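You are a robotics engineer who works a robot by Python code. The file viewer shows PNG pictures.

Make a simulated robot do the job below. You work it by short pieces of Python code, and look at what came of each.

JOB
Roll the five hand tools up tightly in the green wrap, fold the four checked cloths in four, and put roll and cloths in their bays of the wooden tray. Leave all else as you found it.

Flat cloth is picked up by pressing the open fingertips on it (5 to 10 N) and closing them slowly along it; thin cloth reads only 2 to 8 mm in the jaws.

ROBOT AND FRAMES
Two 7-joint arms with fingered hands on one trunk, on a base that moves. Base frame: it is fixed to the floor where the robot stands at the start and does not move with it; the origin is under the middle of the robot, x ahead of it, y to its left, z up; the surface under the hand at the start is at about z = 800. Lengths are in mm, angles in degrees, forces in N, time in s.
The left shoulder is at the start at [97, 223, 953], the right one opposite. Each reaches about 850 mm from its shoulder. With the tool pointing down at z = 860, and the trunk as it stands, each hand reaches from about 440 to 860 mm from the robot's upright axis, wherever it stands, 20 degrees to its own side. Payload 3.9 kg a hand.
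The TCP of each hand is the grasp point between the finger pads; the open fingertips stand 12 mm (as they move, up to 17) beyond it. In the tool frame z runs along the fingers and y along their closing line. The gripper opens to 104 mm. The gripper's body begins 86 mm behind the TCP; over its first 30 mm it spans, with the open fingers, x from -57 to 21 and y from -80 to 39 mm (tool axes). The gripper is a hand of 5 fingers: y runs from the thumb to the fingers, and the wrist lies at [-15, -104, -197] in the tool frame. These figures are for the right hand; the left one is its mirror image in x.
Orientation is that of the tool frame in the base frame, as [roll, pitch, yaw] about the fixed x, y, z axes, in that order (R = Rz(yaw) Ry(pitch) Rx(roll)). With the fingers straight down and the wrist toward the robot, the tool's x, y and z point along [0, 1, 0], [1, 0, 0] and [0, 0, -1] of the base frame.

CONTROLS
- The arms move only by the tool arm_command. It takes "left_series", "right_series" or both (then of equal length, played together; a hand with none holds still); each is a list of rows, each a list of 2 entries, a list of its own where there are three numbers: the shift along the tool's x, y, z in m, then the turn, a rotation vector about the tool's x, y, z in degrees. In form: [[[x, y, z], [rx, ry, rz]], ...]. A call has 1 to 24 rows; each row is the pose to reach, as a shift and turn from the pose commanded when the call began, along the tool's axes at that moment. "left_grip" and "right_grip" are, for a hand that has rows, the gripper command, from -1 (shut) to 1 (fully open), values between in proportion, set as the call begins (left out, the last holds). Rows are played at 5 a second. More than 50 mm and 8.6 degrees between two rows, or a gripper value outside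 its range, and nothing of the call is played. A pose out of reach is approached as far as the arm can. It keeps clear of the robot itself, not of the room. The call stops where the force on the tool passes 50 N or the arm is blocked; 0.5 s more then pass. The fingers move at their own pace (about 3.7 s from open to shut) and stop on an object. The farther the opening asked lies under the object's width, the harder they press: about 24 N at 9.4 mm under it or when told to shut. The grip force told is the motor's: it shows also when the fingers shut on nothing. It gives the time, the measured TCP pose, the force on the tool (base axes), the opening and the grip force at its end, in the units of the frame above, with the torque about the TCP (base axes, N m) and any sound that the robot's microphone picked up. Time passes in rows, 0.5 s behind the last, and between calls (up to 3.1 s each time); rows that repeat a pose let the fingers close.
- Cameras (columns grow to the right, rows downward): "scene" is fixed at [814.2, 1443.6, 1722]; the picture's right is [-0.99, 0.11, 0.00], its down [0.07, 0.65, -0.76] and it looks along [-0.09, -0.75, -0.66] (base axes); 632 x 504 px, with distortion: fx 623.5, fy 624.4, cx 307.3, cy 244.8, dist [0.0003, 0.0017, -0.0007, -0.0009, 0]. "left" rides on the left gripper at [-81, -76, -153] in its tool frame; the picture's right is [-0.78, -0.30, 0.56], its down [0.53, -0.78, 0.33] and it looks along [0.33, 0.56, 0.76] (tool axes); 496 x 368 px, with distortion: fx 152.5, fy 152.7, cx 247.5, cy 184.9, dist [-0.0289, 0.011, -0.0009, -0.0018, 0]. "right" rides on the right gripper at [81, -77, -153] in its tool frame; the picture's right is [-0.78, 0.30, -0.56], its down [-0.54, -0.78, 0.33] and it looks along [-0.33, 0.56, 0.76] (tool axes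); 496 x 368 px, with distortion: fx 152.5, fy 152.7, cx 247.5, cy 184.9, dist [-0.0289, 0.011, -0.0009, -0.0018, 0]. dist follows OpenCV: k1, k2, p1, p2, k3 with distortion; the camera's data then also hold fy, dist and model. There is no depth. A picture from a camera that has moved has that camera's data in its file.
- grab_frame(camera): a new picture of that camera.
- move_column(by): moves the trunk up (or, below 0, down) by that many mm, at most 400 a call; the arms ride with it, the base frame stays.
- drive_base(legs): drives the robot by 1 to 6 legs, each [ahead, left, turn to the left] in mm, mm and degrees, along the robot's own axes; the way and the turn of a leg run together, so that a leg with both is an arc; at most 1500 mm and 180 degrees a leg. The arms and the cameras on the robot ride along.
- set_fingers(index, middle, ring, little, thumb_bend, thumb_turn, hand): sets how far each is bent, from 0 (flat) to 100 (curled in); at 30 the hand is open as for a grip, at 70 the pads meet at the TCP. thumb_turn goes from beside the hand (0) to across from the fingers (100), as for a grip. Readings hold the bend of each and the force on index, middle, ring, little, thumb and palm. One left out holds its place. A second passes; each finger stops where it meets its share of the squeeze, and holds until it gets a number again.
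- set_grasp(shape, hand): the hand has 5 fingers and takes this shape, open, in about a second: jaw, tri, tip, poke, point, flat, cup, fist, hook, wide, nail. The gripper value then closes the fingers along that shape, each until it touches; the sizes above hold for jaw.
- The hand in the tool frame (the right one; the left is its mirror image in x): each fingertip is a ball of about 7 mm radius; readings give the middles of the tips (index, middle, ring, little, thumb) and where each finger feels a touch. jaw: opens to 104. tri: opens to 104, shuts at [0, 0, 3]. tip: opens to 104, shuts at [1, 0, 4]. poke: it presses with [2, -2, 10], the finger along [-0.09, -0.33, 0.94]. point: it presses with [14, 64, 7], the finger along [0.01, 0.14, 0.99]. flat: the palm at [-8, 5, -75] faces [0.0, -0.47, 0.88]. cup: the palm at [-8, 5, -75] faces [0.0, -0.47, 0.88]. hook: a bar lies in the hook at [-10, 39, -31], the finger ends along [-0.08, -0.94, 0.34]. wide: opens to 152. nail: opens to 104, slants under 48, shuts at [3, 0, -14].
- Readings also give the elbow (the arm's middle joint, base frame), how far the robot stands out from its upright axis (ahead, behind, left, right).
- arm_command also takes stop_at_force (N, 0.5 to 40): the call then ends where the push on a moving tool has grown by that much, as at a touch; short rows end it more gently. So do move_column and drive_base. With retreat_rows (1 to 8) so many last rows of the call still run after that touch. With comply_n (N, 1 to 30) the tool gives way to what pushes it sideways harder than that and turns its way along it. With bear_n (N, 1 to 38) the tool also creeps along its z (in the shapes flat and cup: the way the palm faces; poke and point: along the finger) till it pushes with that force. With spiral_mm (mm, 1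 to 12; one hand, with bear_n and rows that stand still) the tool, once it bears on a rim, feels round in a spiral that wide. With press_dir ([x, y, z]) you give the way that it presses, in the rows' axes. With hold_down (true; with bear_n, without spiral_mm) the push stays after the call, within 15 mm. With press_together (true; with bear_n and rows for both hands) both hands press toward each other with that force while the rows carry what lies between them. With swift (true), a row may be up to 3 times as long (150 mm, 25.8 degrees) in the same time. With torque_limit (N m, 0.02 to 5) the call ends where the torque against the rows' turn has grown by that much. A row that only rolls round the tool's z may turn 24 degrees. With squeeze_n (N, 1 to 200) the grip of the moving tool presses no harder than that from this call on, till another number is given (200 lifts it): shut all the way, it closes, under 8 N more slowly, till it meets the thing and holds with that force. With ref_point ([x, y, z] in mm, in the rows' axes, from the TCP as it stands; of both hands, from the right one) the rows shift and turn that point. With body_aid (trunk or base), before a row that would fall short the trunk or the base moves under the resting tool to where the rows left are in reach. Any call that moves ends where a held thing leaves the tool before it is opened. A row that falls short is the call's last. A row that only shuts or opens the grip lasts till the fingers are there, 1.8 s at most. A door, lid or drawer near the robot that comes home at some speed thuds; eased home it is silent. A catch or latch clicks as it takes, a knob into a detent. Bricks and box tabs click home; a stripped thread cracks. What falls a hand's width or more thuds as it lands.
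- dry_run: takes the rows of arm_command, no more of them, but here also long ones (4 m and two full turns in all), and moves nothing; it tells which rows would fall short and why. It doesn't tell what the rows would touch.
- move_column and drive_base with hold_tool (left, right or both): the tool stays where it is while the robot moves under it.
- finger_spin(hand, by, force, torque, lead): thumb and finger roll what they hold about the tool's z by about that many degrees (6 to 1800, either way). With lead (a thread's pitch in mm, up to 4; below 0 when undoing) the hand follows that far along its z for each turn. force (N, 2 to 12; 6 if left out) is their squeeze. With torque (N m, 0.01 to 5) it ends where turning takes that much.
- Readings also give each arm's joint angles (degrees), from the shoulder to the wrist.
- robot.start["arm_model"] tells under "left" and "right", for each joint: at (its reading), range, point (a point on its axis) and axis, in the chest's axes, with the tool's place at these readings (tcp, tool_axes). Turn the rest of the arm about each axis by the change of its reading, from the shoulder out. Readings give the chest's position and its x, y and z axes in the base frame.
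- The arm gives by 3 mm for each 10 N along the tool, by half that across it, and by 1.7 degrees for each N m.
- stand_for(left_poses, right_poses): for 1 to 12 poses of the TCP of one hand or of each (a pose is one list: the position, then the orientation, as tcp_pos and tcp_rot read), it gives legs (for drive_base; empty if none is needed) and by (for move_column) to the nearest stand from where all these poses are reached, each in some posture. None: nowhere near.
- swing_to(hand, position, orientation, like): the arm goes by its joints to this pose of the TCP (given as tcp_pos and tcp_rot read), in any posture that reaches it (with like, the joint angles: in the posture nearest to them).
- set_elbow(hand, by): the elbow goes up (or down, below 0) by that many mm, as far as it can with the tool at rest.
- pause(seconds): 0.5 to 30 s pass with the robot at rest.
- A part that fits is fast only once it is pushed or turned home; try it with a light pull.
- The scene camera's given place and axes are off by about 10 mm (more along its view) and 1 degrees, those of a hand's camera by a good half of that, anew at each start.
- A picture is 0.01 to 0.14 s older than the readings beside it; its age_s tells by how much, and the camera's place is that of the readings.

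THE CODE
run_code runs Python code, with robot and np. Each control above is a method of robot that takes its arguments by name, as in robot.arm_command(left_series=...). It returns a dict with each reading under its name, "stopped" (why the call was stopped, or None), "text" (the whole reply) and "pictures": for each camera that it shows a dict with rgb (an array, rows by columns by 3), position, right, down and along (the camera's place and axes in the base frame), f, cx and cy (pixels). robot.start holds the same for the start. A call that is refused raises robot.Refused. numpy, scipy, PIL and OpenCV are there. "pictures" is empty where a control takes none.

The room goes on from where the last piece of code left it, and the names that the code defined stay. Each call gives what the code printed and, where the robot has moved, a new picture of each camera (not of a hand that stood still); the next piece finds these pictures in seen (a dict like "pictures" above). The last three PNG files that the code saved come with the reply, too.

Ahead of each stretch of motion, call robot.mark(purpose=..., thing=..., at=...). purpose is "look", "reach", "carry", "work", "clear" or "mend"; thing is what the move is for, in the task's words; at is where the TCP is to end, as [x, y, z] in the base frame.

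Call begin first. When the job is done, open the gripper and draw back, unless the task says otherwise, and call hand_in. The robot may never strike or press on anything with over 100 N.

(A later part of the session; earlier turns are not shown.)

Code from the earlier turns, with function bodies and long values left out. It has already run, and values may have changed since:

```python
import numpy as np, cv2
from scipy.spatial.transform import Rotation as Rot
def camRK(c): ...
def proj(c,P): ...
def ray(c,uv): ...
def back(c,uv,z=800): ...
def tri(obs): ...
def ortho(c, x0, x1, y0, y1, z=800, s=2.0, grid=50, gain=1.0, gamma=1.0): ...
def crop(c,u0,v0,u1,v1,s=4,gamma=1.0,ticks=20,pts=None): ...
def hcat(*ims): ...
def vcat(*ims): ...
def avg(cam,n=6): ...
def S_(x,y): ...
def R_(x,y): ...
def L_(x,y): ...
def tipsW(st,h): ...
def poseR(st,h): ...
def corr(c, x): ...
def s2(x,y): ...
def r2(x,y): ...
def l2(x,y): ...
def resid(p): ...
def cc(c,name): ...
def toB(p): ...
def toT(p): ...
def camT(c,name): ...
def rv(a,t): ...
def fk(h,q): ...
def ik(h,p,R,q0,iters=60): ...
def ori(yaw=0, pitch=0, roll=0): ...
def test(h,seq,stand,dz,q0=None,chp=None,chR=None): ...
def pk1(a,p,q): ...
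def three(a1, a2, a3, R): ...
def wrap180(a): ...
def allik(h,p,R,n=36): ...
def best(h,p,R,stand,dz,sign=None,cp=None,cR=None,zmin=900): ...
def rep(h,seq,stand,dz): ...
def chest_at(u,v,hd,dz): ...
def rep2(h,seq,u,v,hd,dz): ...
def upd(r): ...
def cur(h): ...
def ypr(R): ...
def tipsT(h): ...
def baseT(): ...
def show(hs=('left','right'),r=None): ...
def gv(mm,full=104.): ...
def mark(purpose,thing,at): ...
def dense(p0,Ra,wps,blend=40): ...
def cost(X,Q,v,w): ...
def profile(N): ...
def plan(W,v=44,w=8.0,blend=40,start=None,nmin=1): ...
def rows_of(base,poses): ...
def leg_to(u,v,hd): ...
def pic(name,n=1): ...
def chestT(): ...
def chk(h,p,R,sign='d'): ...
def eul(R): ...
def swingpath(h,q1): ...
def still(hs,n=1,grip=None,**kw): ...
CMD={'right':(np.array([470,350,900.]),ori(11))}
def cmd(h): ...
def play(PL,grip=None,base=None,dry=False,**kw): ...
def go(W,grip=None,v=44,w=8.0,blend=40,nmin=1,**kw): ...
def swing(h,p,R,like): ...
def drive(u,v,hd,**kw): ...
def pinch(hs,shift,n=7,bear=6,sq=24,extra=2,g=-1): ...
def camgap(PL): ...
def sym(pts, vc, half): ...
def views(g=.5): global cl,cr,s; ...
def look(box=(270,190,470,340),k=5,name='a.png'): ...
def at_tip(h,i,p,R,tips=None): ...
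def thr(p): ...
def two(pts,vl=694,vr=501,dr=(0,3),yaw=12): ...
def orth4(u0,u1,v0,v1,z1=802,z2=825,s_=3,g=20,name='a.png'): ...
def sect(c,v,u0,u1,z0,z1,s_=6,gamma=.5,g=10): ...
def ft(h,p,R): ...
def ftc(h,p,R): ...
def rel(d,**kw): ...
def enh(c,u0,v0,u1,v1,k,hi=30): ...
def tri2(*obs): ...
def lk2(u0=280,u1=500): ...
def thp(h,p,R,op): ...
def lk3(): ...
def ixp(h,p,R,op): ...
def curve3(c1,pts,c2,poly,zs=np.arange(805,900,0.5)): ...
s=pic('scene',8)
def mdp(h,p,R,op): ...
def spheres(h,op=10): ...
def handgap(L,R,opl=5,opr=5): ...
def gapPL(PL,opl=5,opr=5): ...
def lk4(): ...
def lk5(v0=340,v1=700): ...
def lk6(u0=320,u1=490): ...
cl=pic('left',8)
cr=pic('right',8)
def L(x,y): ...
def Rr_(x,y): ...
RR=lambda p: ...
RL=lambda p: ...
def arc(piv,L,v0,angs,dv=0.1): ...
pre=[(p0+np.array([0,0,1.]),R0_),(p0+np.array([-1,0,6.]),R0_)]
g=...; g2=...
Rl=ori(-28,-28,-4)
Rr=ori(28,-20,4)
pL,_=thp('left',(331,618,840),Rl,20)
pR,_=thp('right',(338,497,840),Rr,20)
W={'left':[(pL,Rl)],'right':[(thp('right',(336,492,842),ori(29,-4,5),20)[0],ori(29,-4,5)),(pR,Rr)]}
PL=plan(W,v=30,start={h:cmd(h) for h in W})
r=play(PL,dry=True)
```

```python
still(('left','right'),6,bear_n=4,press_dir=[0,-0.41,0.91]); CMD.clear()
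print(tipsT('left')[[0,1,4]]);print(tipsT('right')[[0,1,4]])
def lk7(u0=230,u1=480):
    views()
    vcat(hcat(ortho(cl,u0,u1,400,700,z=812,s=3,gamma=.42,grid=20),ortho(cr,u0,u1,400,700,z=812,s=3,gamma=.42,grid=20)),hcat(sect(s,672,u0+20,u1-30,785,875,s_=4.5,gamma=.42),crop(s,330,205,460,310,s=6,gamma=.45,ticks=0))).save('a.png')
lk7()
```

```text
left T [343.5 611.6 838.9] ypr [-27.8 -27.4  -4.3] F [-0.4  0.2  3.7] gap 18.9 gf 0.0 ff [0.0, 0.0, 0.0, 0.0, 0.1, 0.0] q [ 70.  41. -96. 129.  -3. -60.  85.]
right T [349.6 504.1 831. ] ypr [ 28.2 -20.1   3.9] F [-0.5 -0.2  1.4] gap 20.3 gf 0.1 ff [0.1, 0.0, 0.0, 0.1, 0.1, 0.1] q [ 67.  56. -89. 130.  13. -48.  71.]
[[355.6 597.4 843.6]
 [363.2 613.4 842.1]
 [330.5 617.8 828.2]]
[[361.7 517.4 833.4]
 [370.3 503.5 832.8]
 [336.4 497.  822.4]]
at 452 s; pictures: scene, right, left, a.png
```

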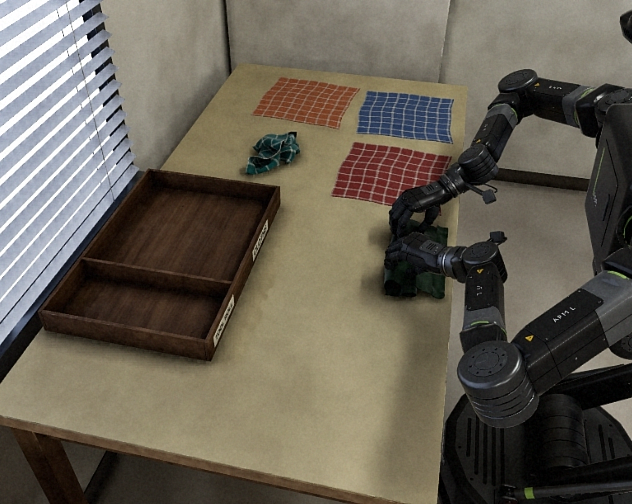

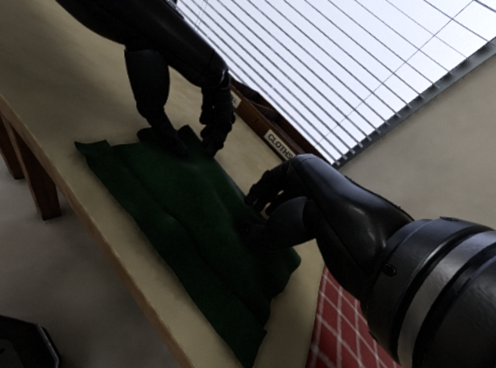

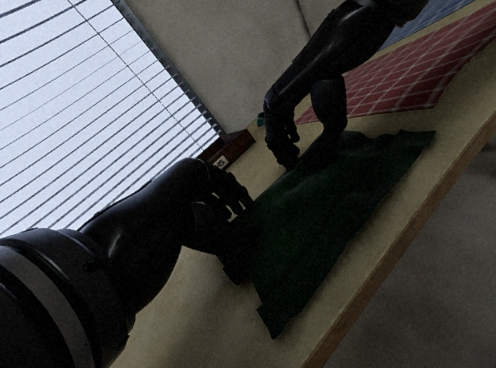

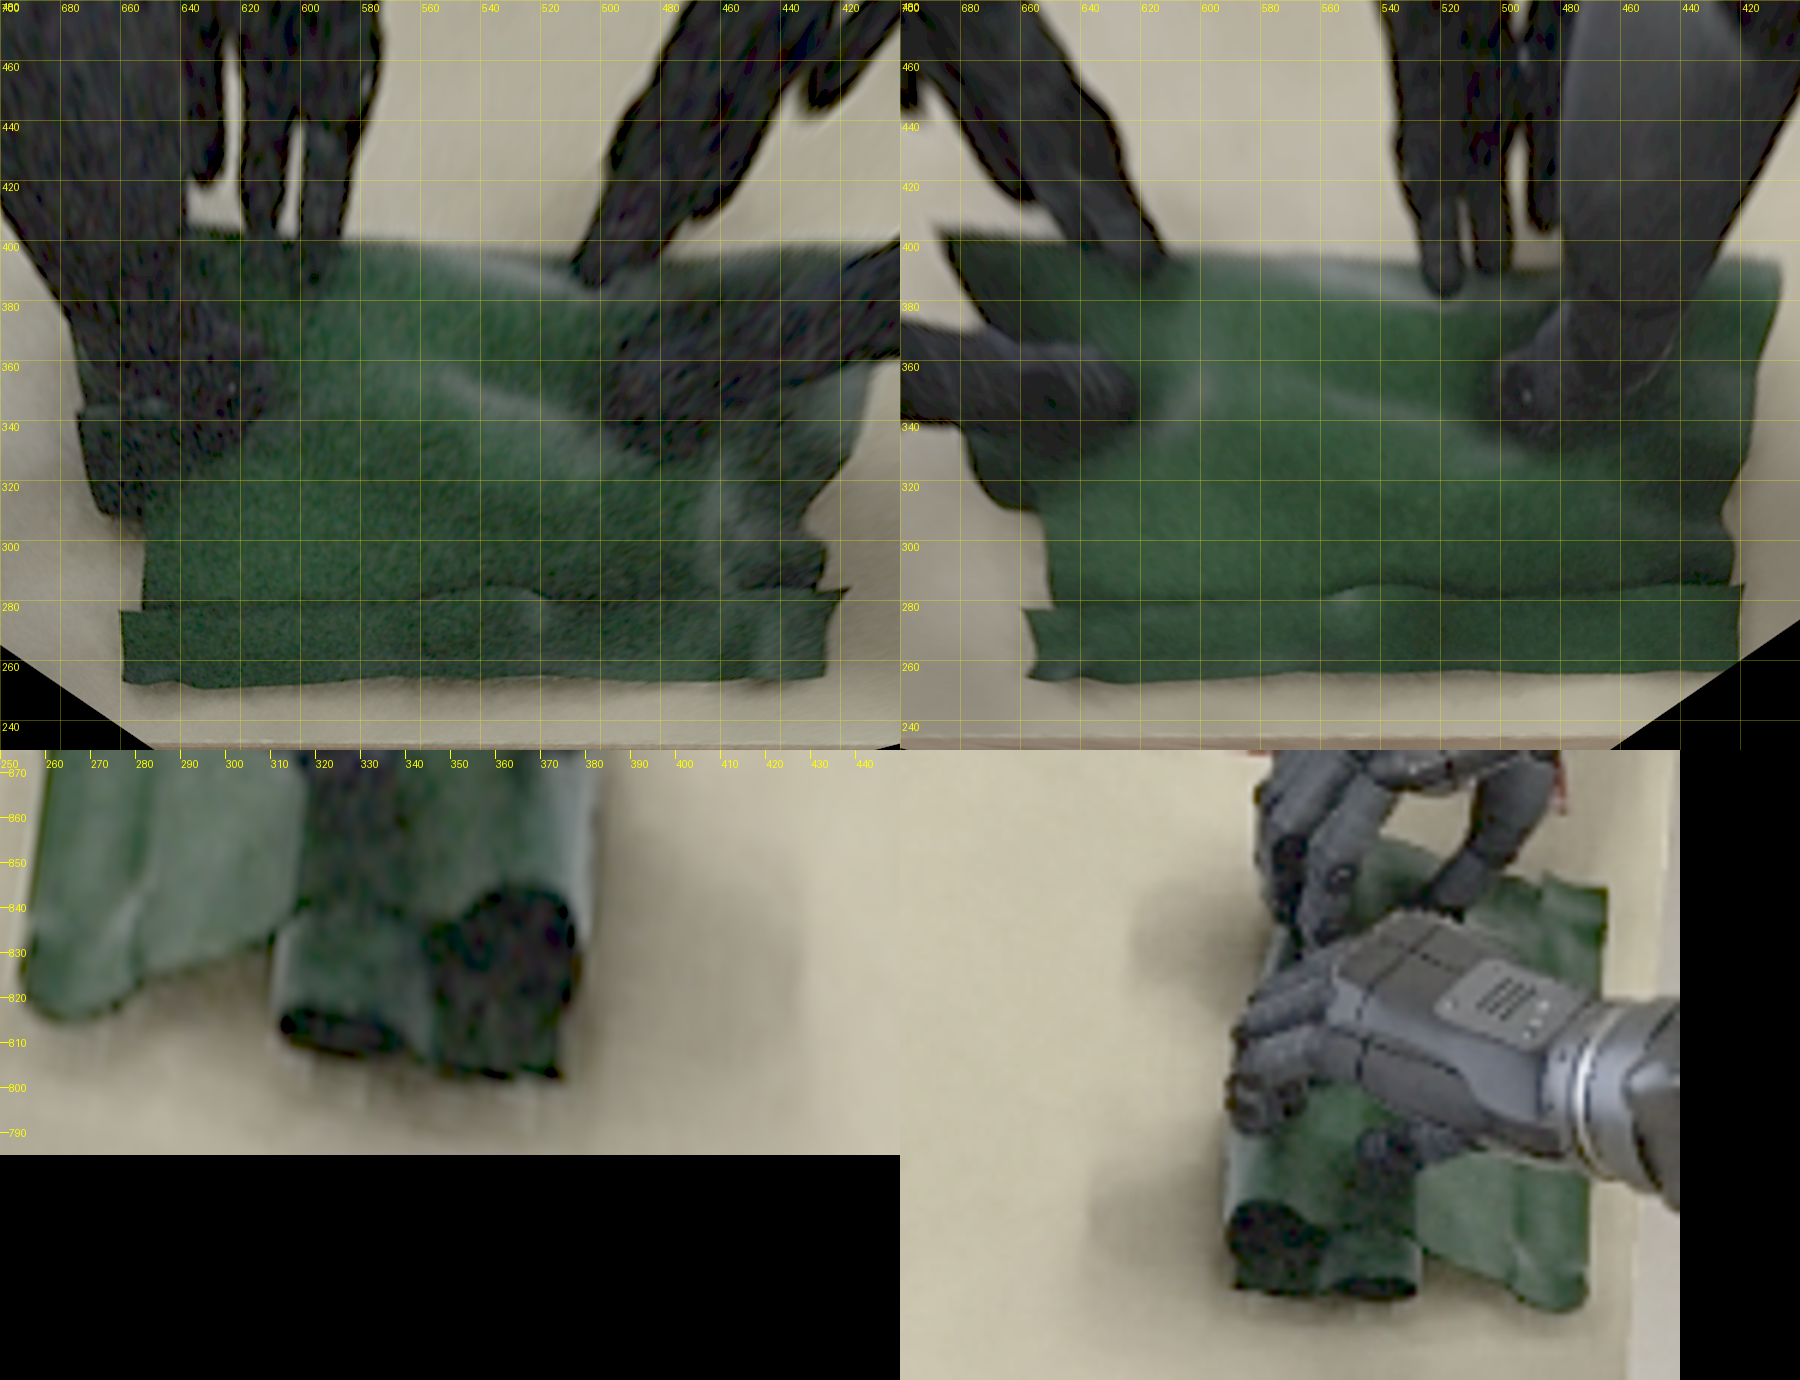

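```python
def stroke(du,dz,n,bear=3.5,dpit={'left':0,'right':0},dv=0,pd=[0,-0.41,0.91],op=20):
    PL={}
    for h in dpit:
        p,R=cur(h); tip=p+R@np.array([0,-(op/2+8),3.]); rows=[]
        for i in range(n):
            f=(i+1)/n
            Rn=Rot.from_euler('y',dpit[h]*f,degrees=True).as_matrix()@R
            d=du[h] if isinstance(du,dict) else du; z=dz[h] if isinstance(dz,dict) else dz
            t=tip+np.array([d*f,dv*f,z*f])
            rows.append((t-Rn@np.array([0,-(op/2+8),3.]),Rn))
        PL[h]=rows
    CMD.clear()
    r=play(PL,bear_n=bear,press_dir=pd)
    for h in dpit: print(tipsT(h)[[0,1,4]])
    return r
stroke(40,{'left':4,'right':4},9,bear=3.5,dv=1)
lk7()
```

```text
left T [383.7 612.2 837.2] ypr [-27.8 -27.4  -4.3] F [-0.3 -0.2  0.6] gap 20.3 gf 0.0 ff [0.0, 0.0, 0.0, 0.0, 0.2, 0.0] q [ 71.  40. -94. 122.   0. -53.  83.]
right T [389.7 505.8 830.4] ypr [ 28.2 -20.1   3.9] F [-2.   0.2  2.8] gap 18.5 gf 0.1 ff [0.0, 0.1, 0.0, 0.0, 0.0, 0.0] q [ 70.  53. -88. 122.  18. -44.  68.]
[[395.7 598.1 841.9]
 [403.4 614.  840.4]
 [370.3 618.8 826.1]]
[[401.7 519.  832.8]
 [410.3 505.1 832.2]
 [375.6 498.2 821.1]]
at 455 s; pictures: scene, right, left, a.png
```

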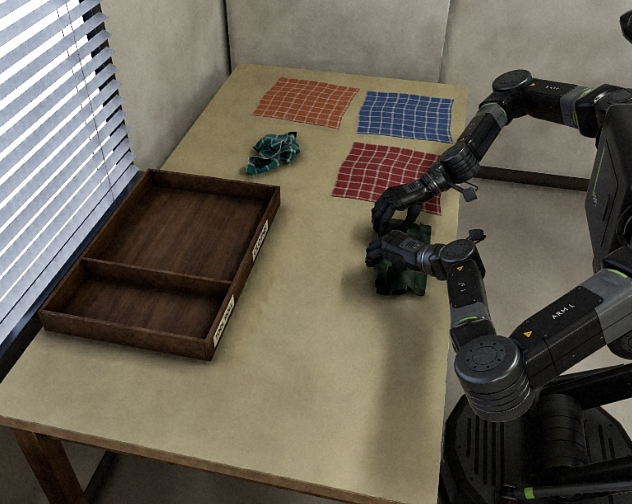

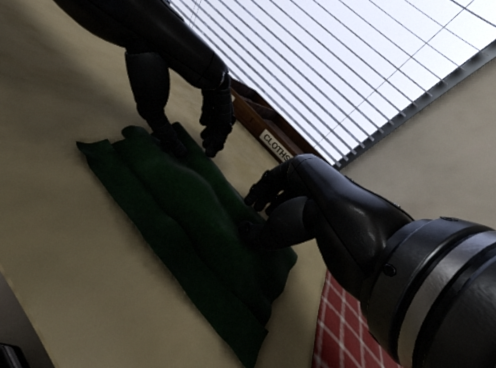

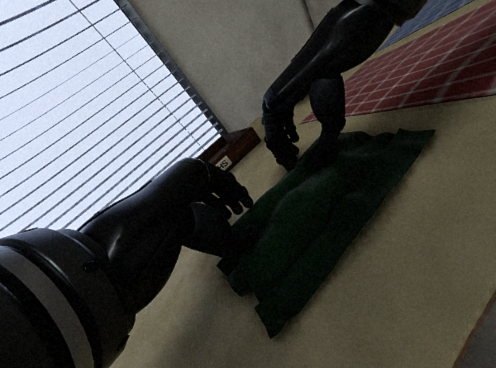

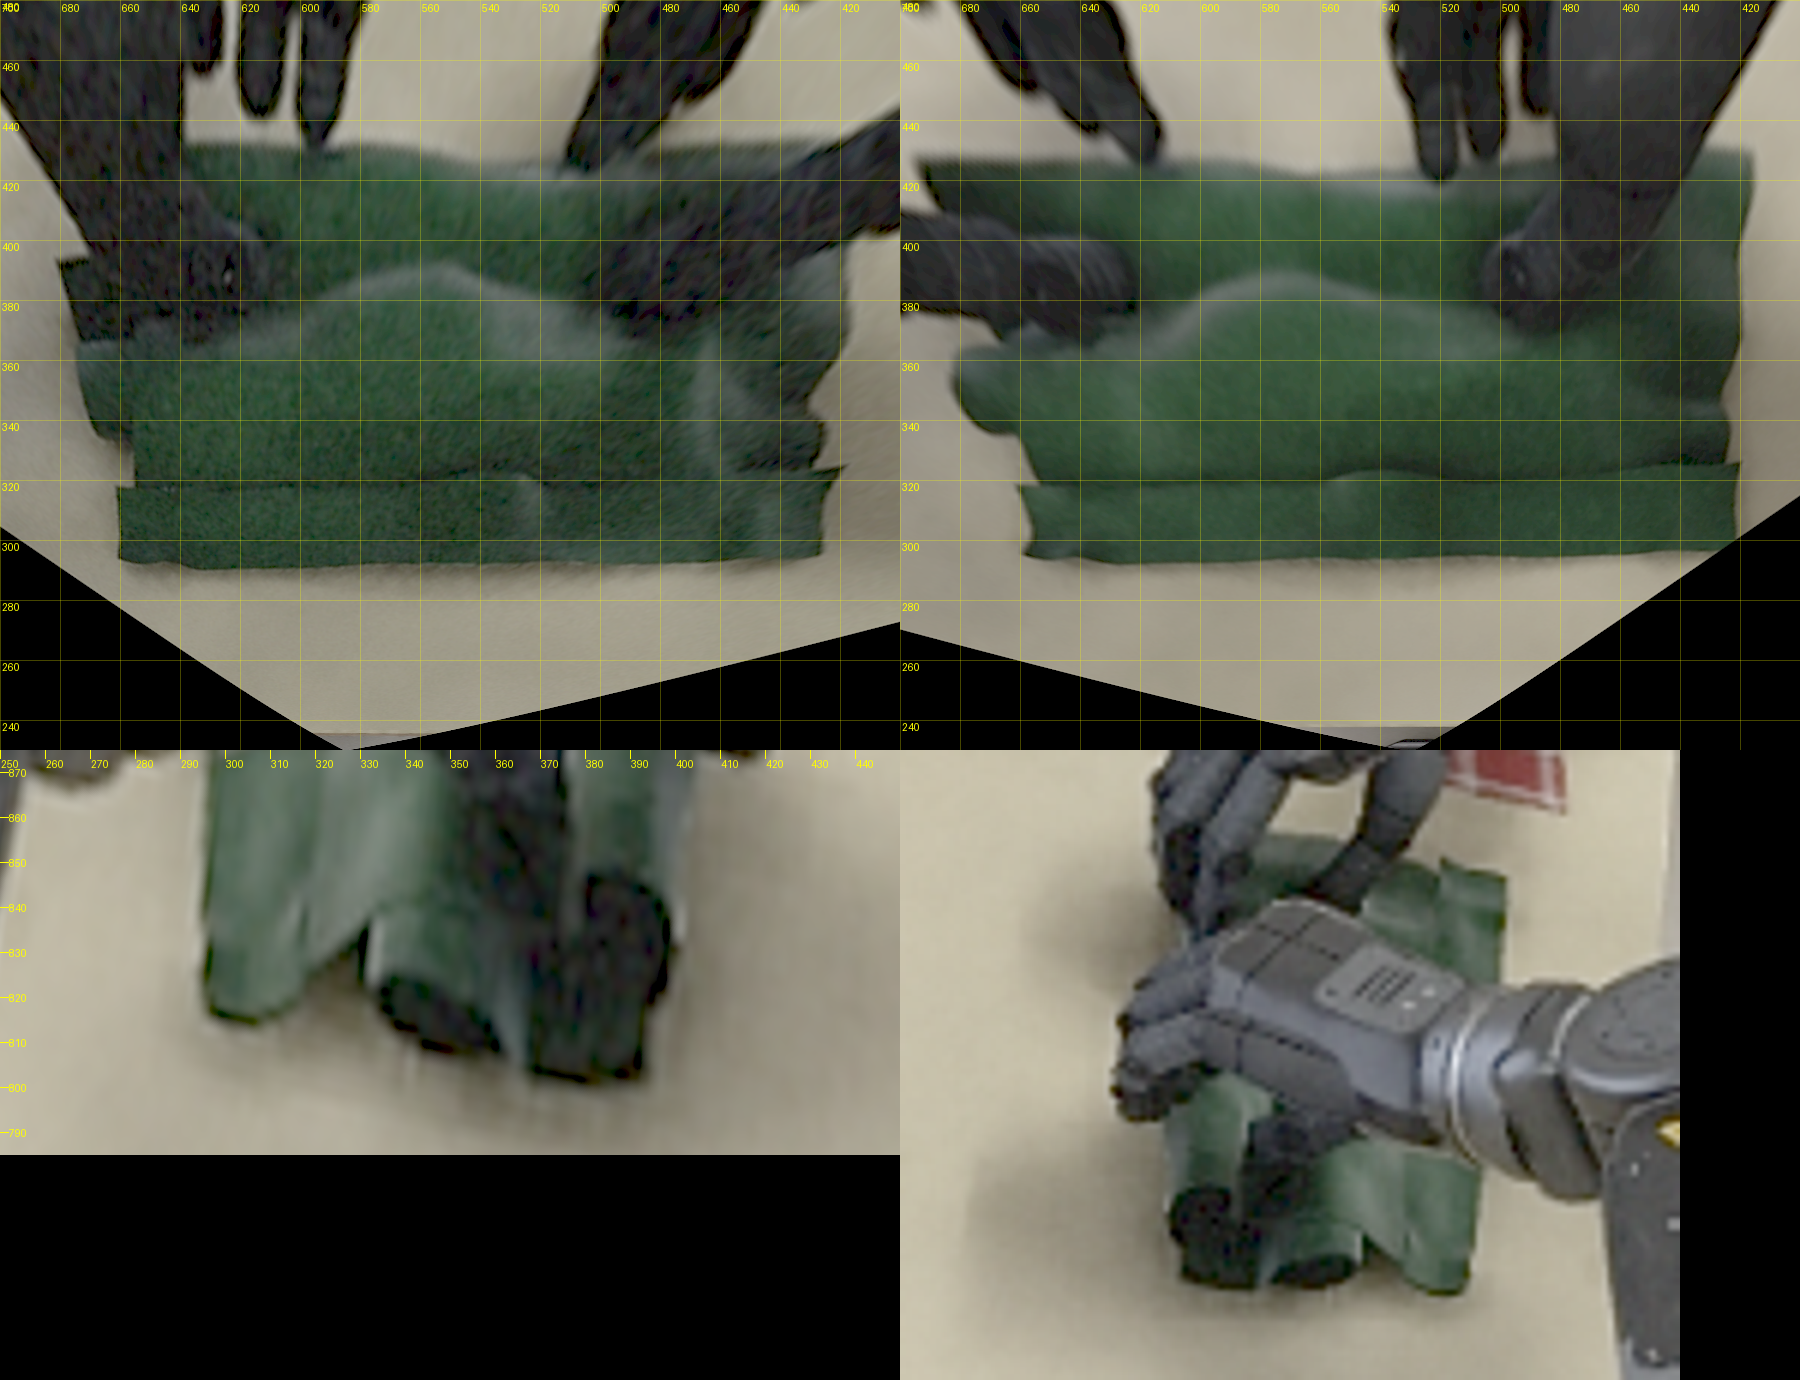

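```python
mark('work','green wrap (roll it up)',(428,507,832))
stroke(38,{'left':4,'right':4},9,bear=3.5,dv=1,dpit={'left':6,'right':0})
lk7(270,520)
```

```text
left T [422.9 613.2 834. ] ypr [-26.4 -22.5  -7.4] F [-0.3 -0.2  2.7] gap 20.6 gf 0.0 ff [0.1, 0.0, 0.0, 0.0, 0.5, 0.0] q [ 76.  38. -94. 113.  13. -46.  79.]
right T [427.  506.8 830. ] ypr [ 28.3 -20.    4. ] F [-2.2 -0.5  3.2] gap 20.3 gf 0.1 ff [0.0, 0.0, 0.1, 0.1, 0.2, 0.1] q [ 72.  50. -88. 115.  23. -40.  64.]
[[435.4 599.1 837.5]
 [442.8 615.  835.2]
 [409.4 619.1 823.7]]
[[439.  520.1 832.4]
 [447.6 506.2 831.8]
 [412.9 499.3 820.8]]
at 457 s; pictures: scene, right, left, a.png
```

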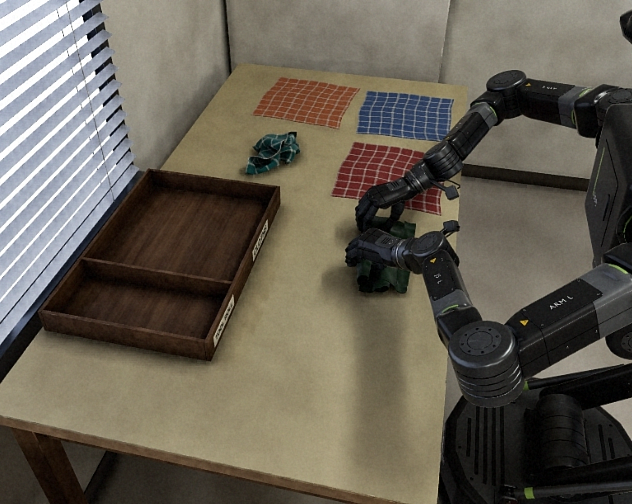

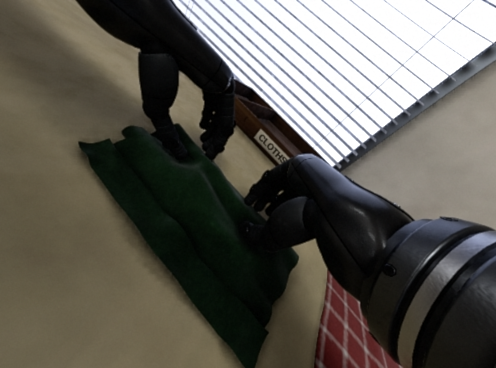

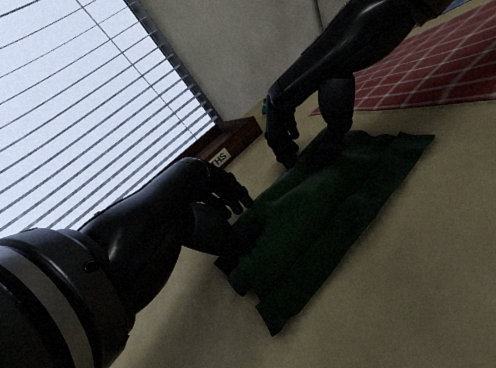

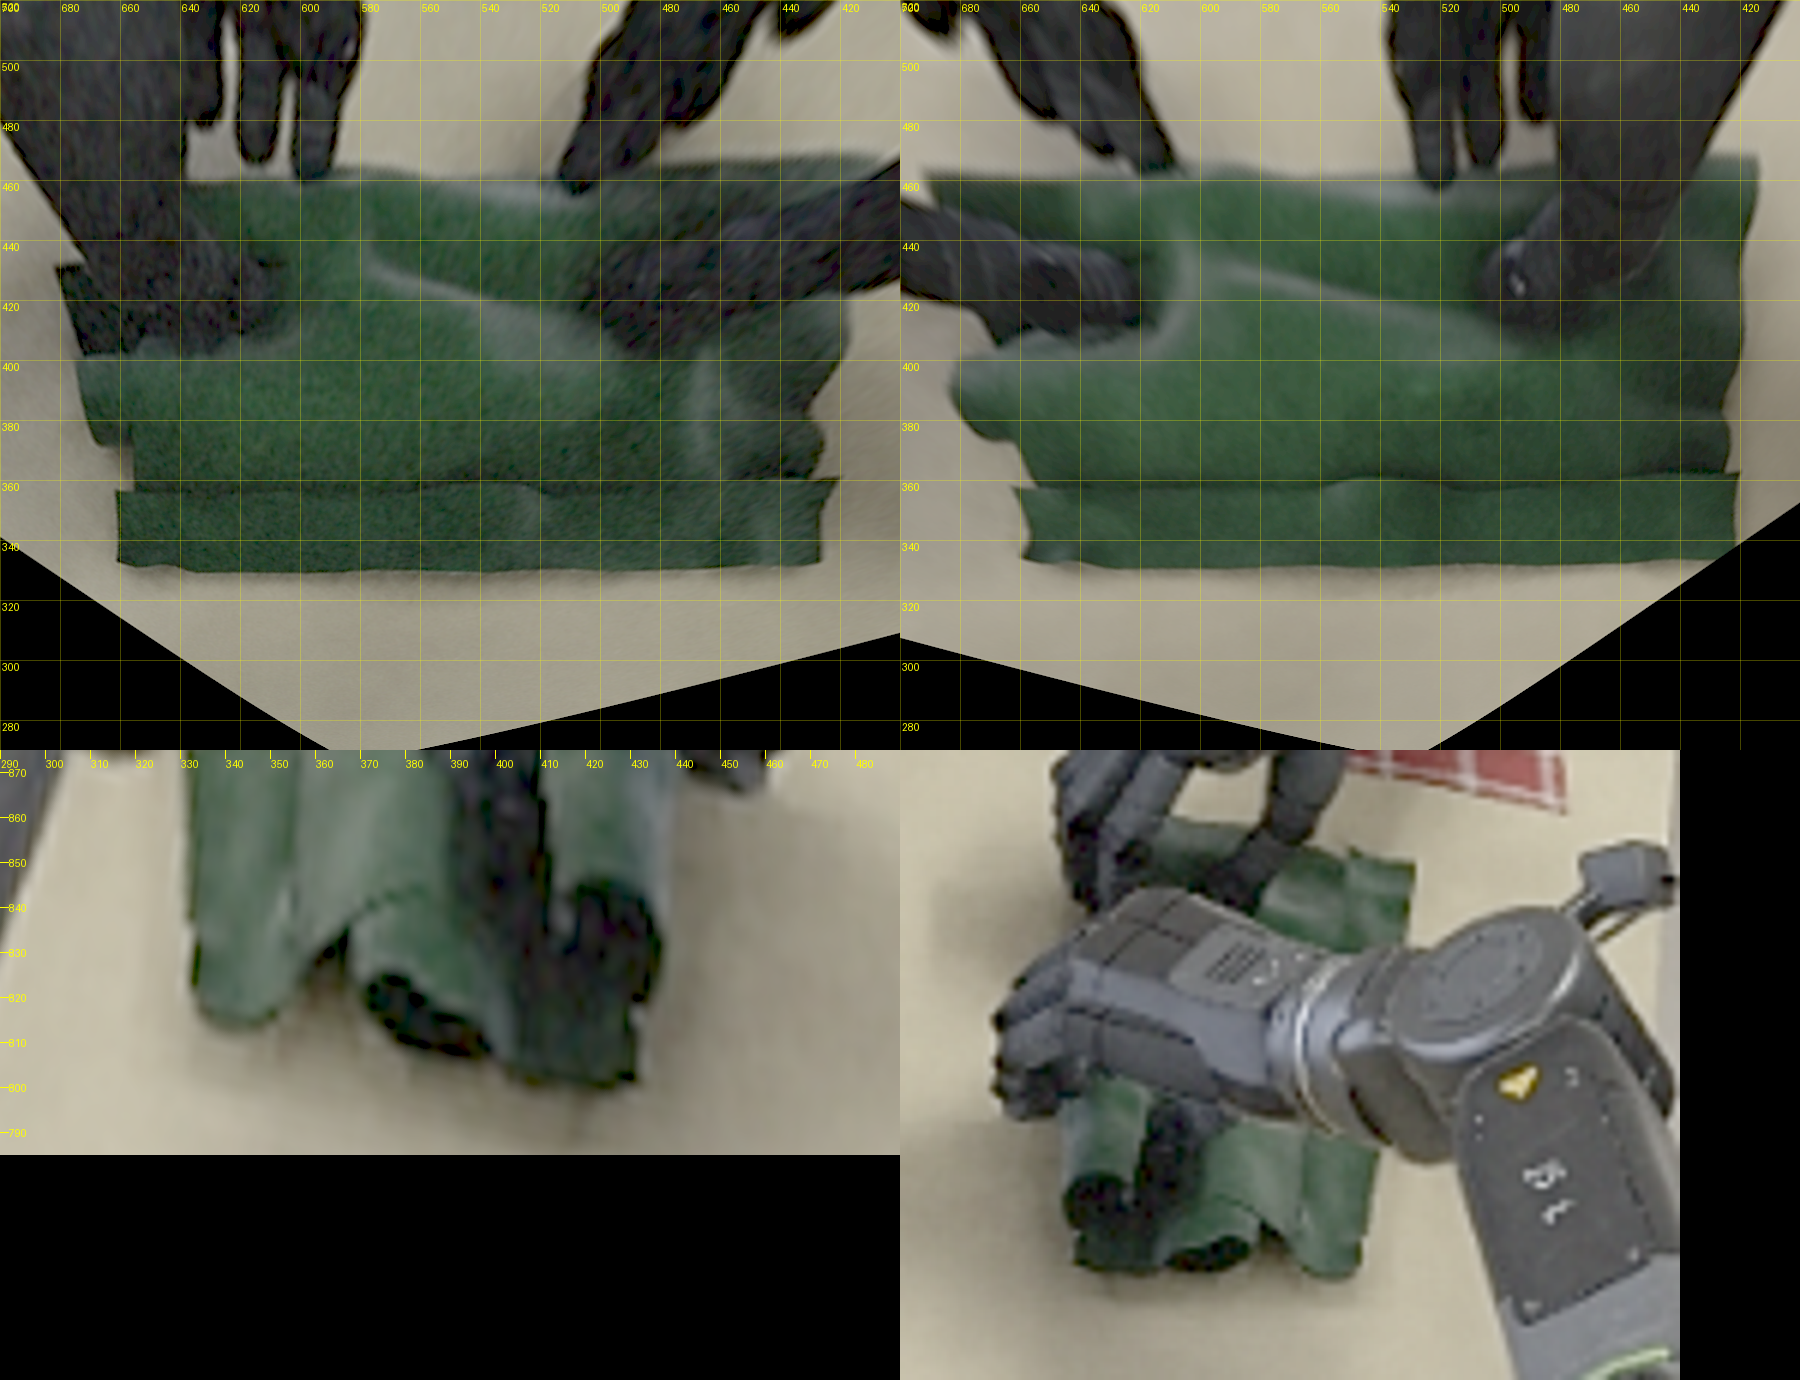

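```python
CMD.clear()
Rl=ori(-28,-18,-5); Rr=ori(28,-8,4)
W={'left':[thp('left',(406,619,843),ori(-27,-21,-6),20),thp('left',(388,618,843),Rl,20),thp('left',(387,618,835),Rl,20)],
   'right':[thp('right',(411,499,840),ori(28,-17,4),20),thp('right',(393,502,841),Rr,20),thp('right',(392,502,831),Rr,20)]}
PL=plan(W,v=18,blend=8,start={h:cmd(h) for h in W}); print(len(PL['left']),gapPL(PL,20,20))
mark('reach','green wrap (top of the roll)',W['right'][-1][0])
play(PL)
print(tipsT('left')[[0,1,4]]);print(tipsT('right')[[0,1,4]])
lk7(270,520)
```

```text
4 (np.float64(45.4), 34, 34)
left T [402.1 610.5 843.2] ypr [-28.2 -17.7  -4.7] F [ 0.2 -0.   0.5] gap 19.9 gf 0.0 ff [0.0, 0.0, 0.1, 0.1, 0.0, 0.0] q [ 80.  37. -96. 117.  22. -52.  75.]
right T [408.  509.8 836.6] ypr [27.8 -8.1  4. ] F [ 0.1 -0.5  2.8] gap 18.5 gf 0.1 ff [0.1, 1.5, 0.0, 0.0, 0.0, 0.1] q [ 81.  47. -92. 115.  42. -50.  57.]
[[413.4 597.3 845.5]
 [422.1 612.  843.5]
 [387.3 618.1 834.5]]
[[419.4 523.5 834.8]
 [428.6 509.1 834.7]
 [392.5 501.7 830.9]]
at 459 s; pictures: scene, right, left, a.png
```

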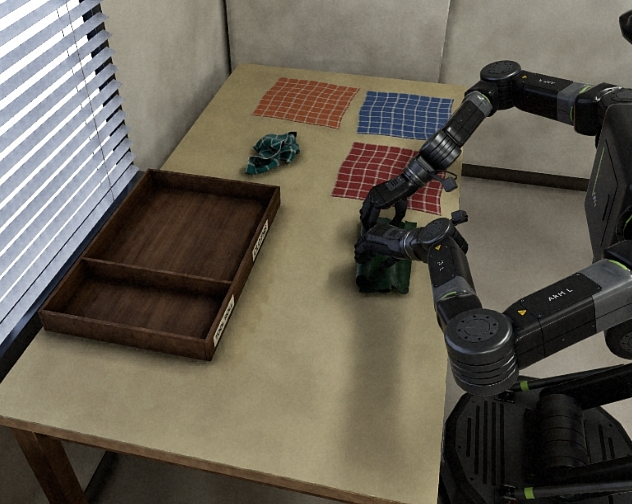

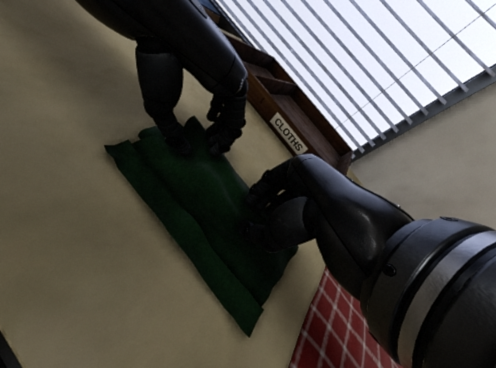

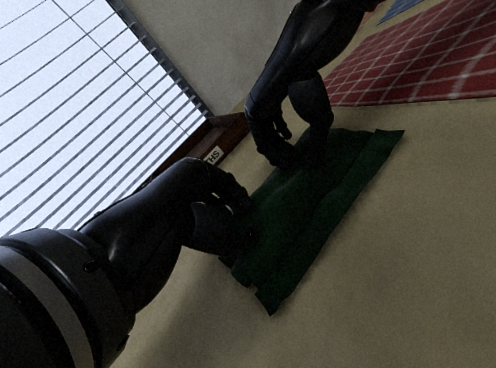

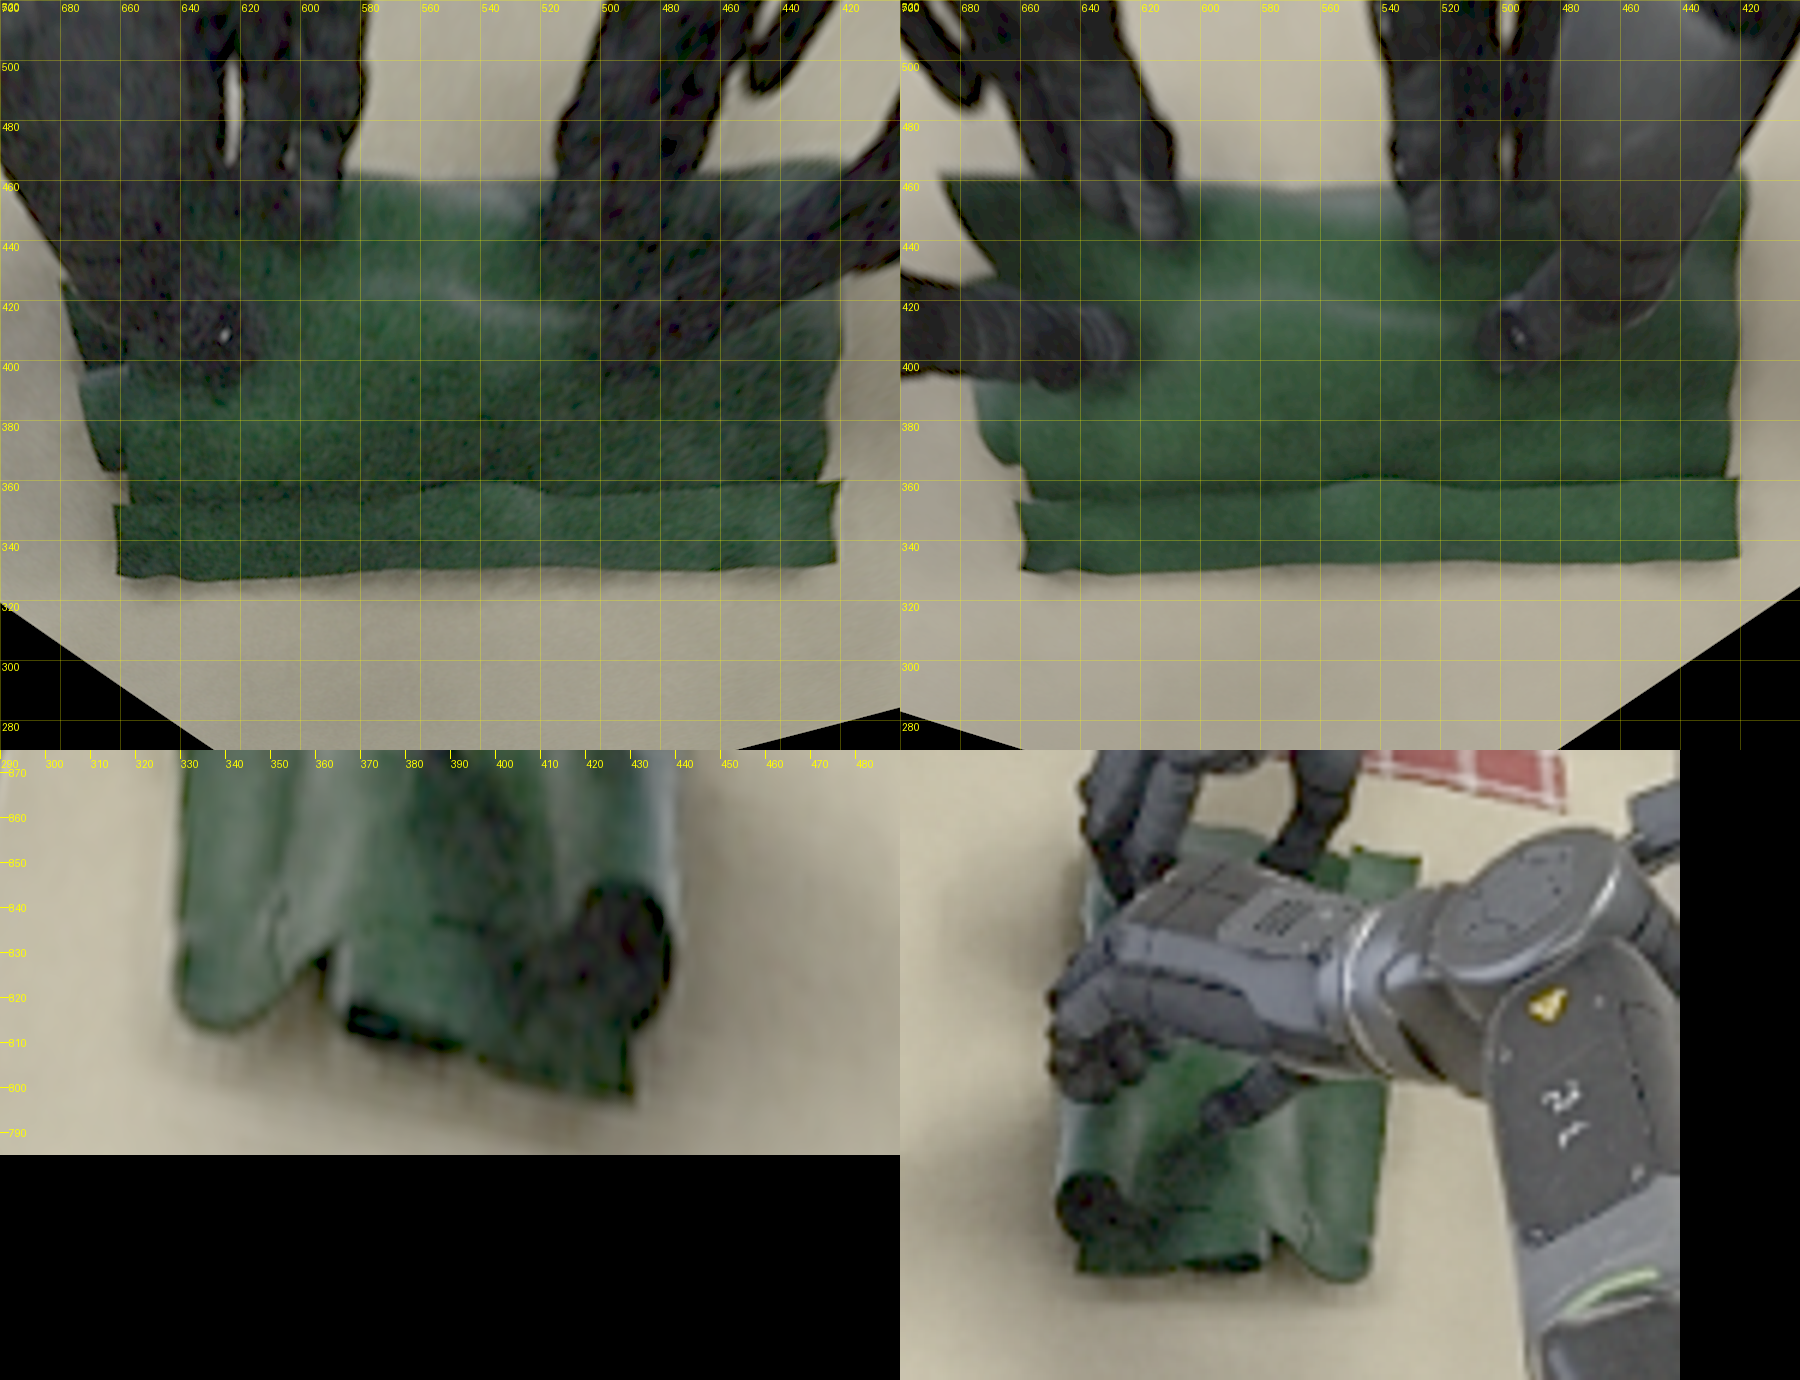

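```python
def rock(du,n,pre={'left':(-10,-1),'right':(-13,0)},dpit=22,dz=2,bear=4,op=20,npre=3,pd=[0,-0.33,0.94],dv=1):
    PL={}
    for h in pre:
        p,R=cur(h); fi=np.array([0,(op/2+8),4.]); th=np.array([0,-(op/2+8),3.]); rows=[]
        f0=p+R@fi
        for i in range(npre):
            f=min(1,(i+1)/max(1,npre-1)); Rn=R@Rot.from_euler('x',0,degrees=True).as_matrix()
            ax=R[:,0]*np.sign(R[1,0]); Rn=Rot.from_rotvec(ax*np.radians(pre[h][0]*f)).as_matrix()@R
            rows.append((f0+np.array([0,0,pre[h][1]*f])-Rn@fi,Rn))
        p,R=rows[-1] if rows else (p,R); tip=p+R@th
        for i in range(n):
            f=(i+1)/n; ax=R[:,0]*np.sign(R[1,0])
            Rn=Rot.from_rotvec(ax*np.radians(dpit*f)).as_matrix()@R
            rows.append((tip+np.array([du*f,dv*f,dz*f])-Rn@th,Rn))
        PL[h]=rows
    CMD.clear(); print(gapPL(PL,op,op))
    r=play(PL,bear_n=bear,press_dir=pd)
    for h in pre: print(tipsT(h)[[0,1,4]])
    return r
mark('work','green wrap (roll it up)',(455,511,830))
rock(46,10,dpit=24,dz=4)
lk7(310,560)
```

```text
(np.float64(10.4), 34, 34)
left T [449.3 609.3 828. ] ypr [-29.3  -3.7  -4.6] F [-0.1  0.1  1.1] gap 20.6 gf 0.1 ff [0.0, 0.0, 0.1, 0.1, 0.2, 0.0] q [ 89.  29. -99.  98.  52. -48.  57.]
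right T [454.7 512.7 829.2] ypr [28.5  2.8  4. ] F [-1.6 -0.1  5.5] gap 18.9 gf 0.0 ff [0.0, 0.0, 0.1, 0.0, 0.3, 0.1] q [ 87.  37. -94.  97.  64. -52.  40.]
[[460.9 595.1 825.4]
 [468.9 610.6 824.2]
 [433.2 617.9 823.6]]
[[466.1 526.1 824.6]
 [474.7 511.8 823.9]
 [437.4 504.5 826.3]]
at 462 s; pictures: scene, right, left, a.png
```

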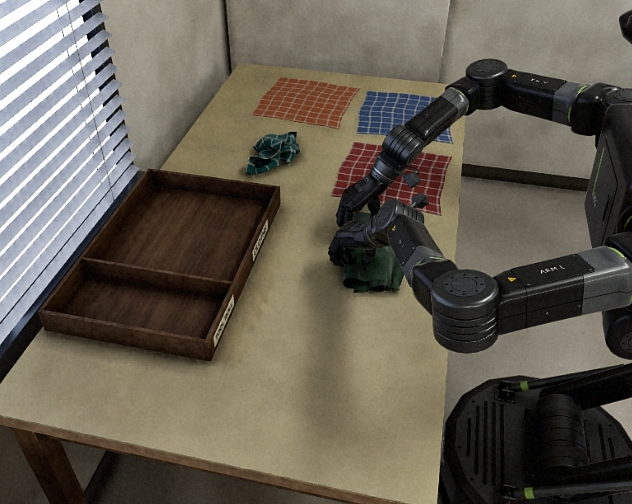

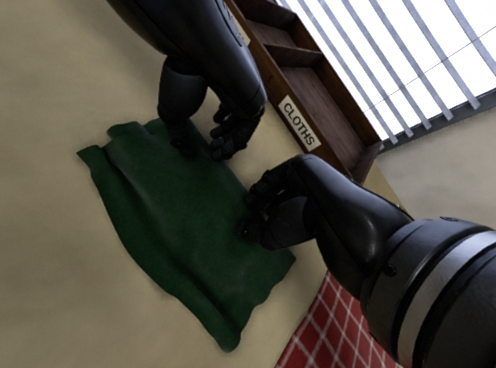

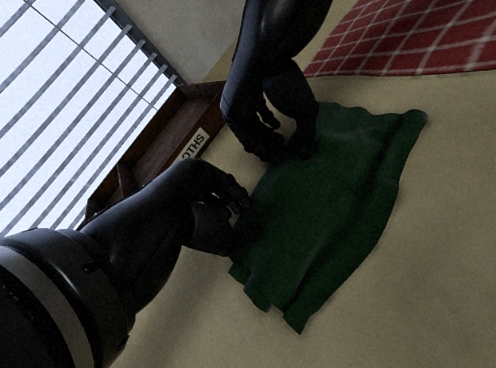

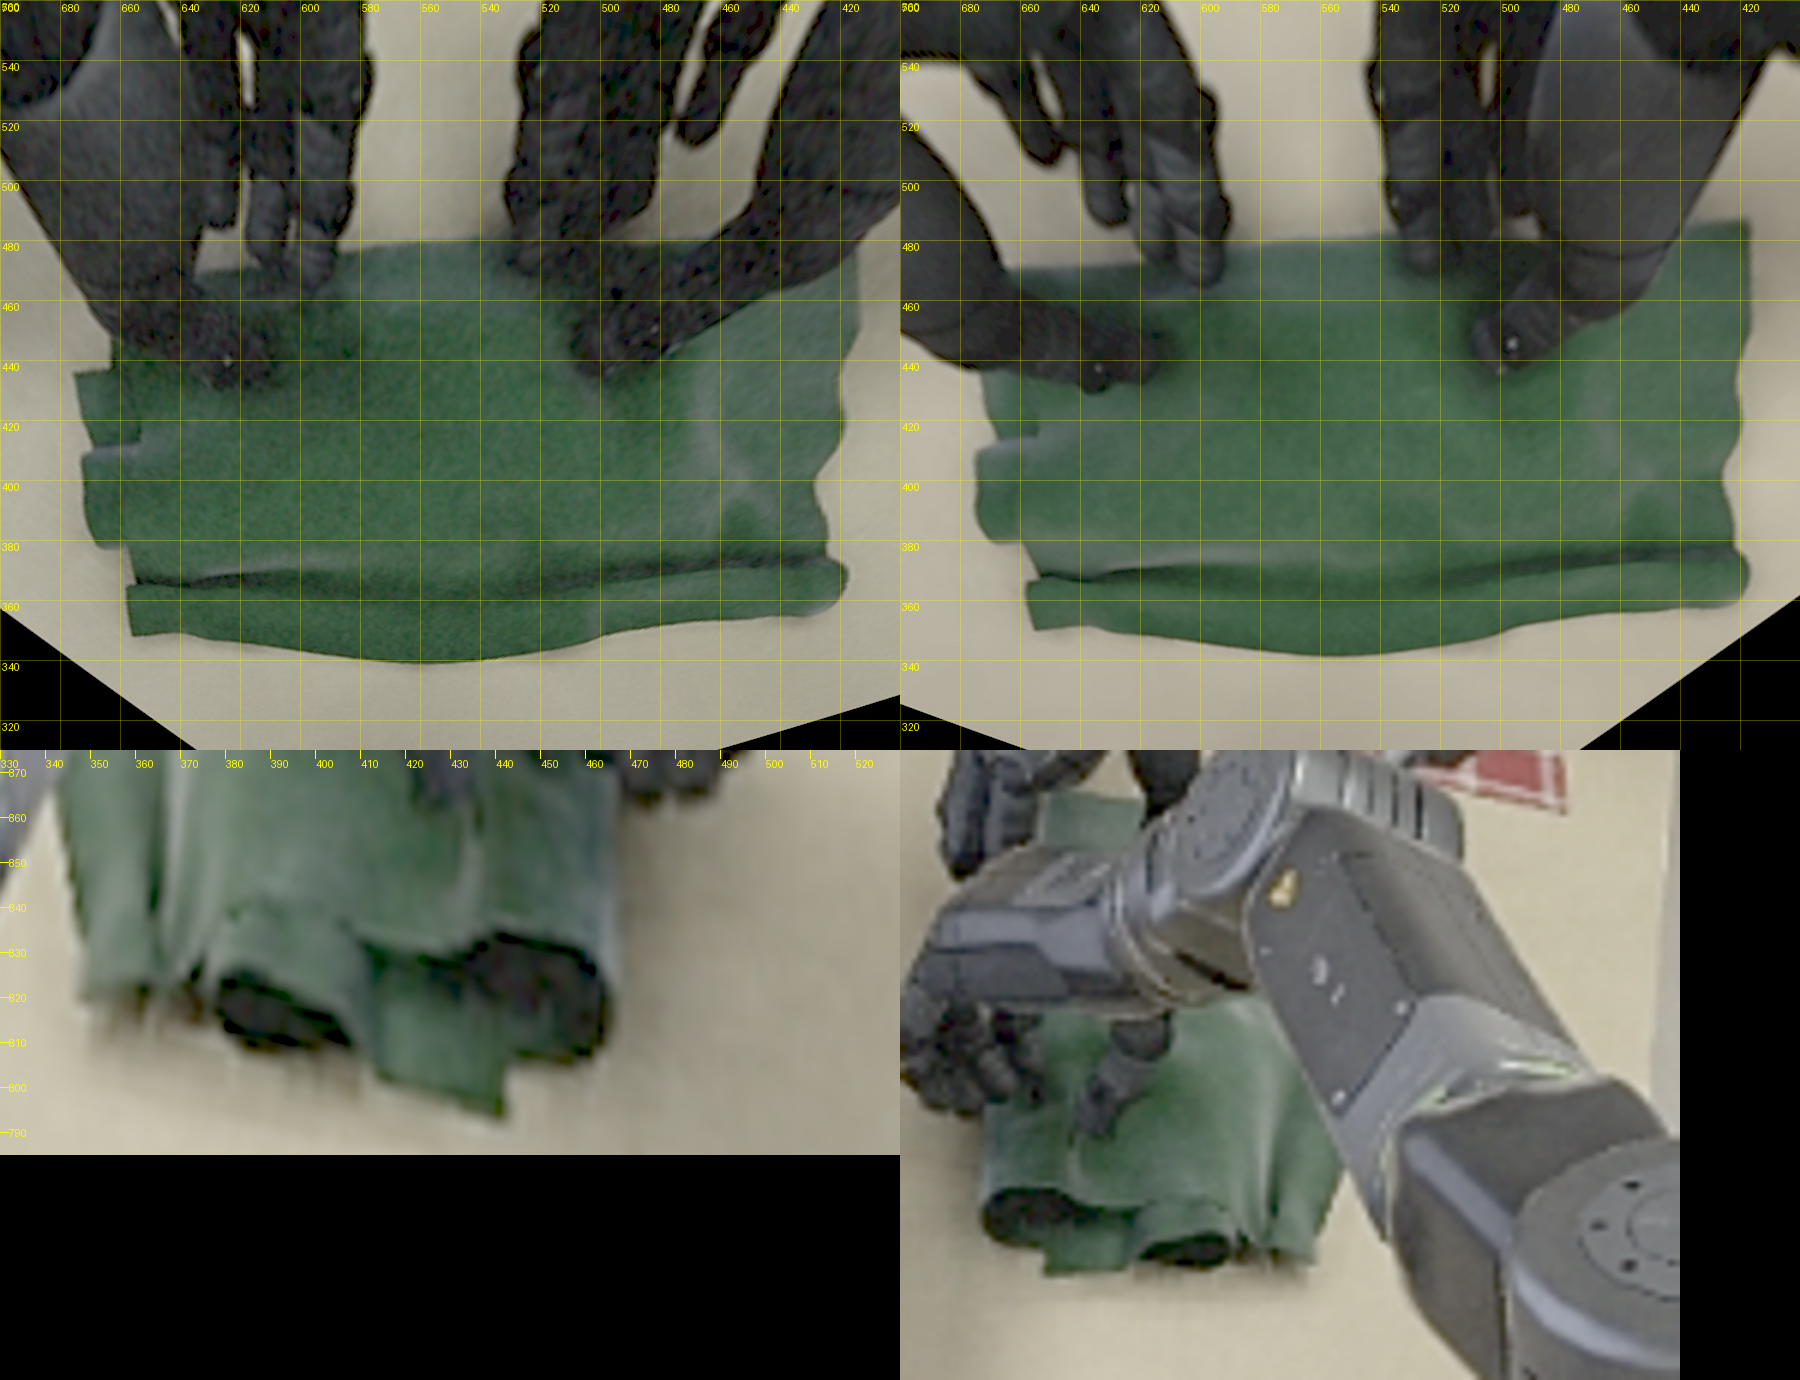

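```python
CMD.clear()
Rl=ori(-8,-26,-3); Rr=ori(12,-26,3)
W={'left':[thp('left',(428,622,850),ori(-27,-8,-5),24),thp('left',(365,636,848),Rl,32)],
   'right':[thp('right',(432,497,852),ori(27,-3,4),24),thp('right',(372,446,848),Rr,32)]}
PL=plan(W,v=36,blend=25,start={h:cmd(h) for h in W}); print(len(PL['left']),gapPL(PL,26,26)); r=play(PL,dry=True)
if 'every row' in r['text']:
    mark('mend','green wrap (loose outer turn)',W['right'][-1][0])
    play(PL,grip={'left':gv(32),'right':gv(32)})
    lk7(300,550)
    hcat(crop(cl,200,100,440,330,s=3.7,gamma=.4,ticks=0),crop(cr,56,100,296,330,s=3.7,gamma=.42,ticks=0)).save('b.png')
```

```text
6 (np.float64(21.9), 34, 34)
dry 6 every row is in reach
left fingertips at the last pose, as now bent (base frame): [[575.0, 470.0, 864.0], [583.0, 485.0, 863.0], [590.0, 500.0, 867.0], [594.0, 516.0, 878.0], [549.0, 489.0, 849.0]]
right fingertips at the last pose, as now bent (base frame): [[530.0, 310.0, 863.0], [528.0, 293.0, 862.0], [526.0, 277.0, 865.0], [521.0, 261.0, 876.0], [497.0, 309.0, 847.0]]
left T [385.8 632.8 860.1] ypr [ -8.2 -26.2  -2.9] F [ 0.2 -0.   1. ] gap 33.6 gf 0.1 ff [0.1, 0.1, 0.0, 0.0, 0.1, 0.0] q [ 77.  33. -97. 126.   4. -83.  94.]
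right T [392.7 449.6 858.6] ypr [ 12.3 -26.    2.7] F [-1.  -0.3 -1.1] gap 31.8 gf 0.0 ff [0.0, 0.1, 0.1, 0.0, 0.1, 0.0] q [ 68.  59. -87. 131.   4. -59.  83.]
at 464 s; pictures: scene, right, left, a.png, b.png
```

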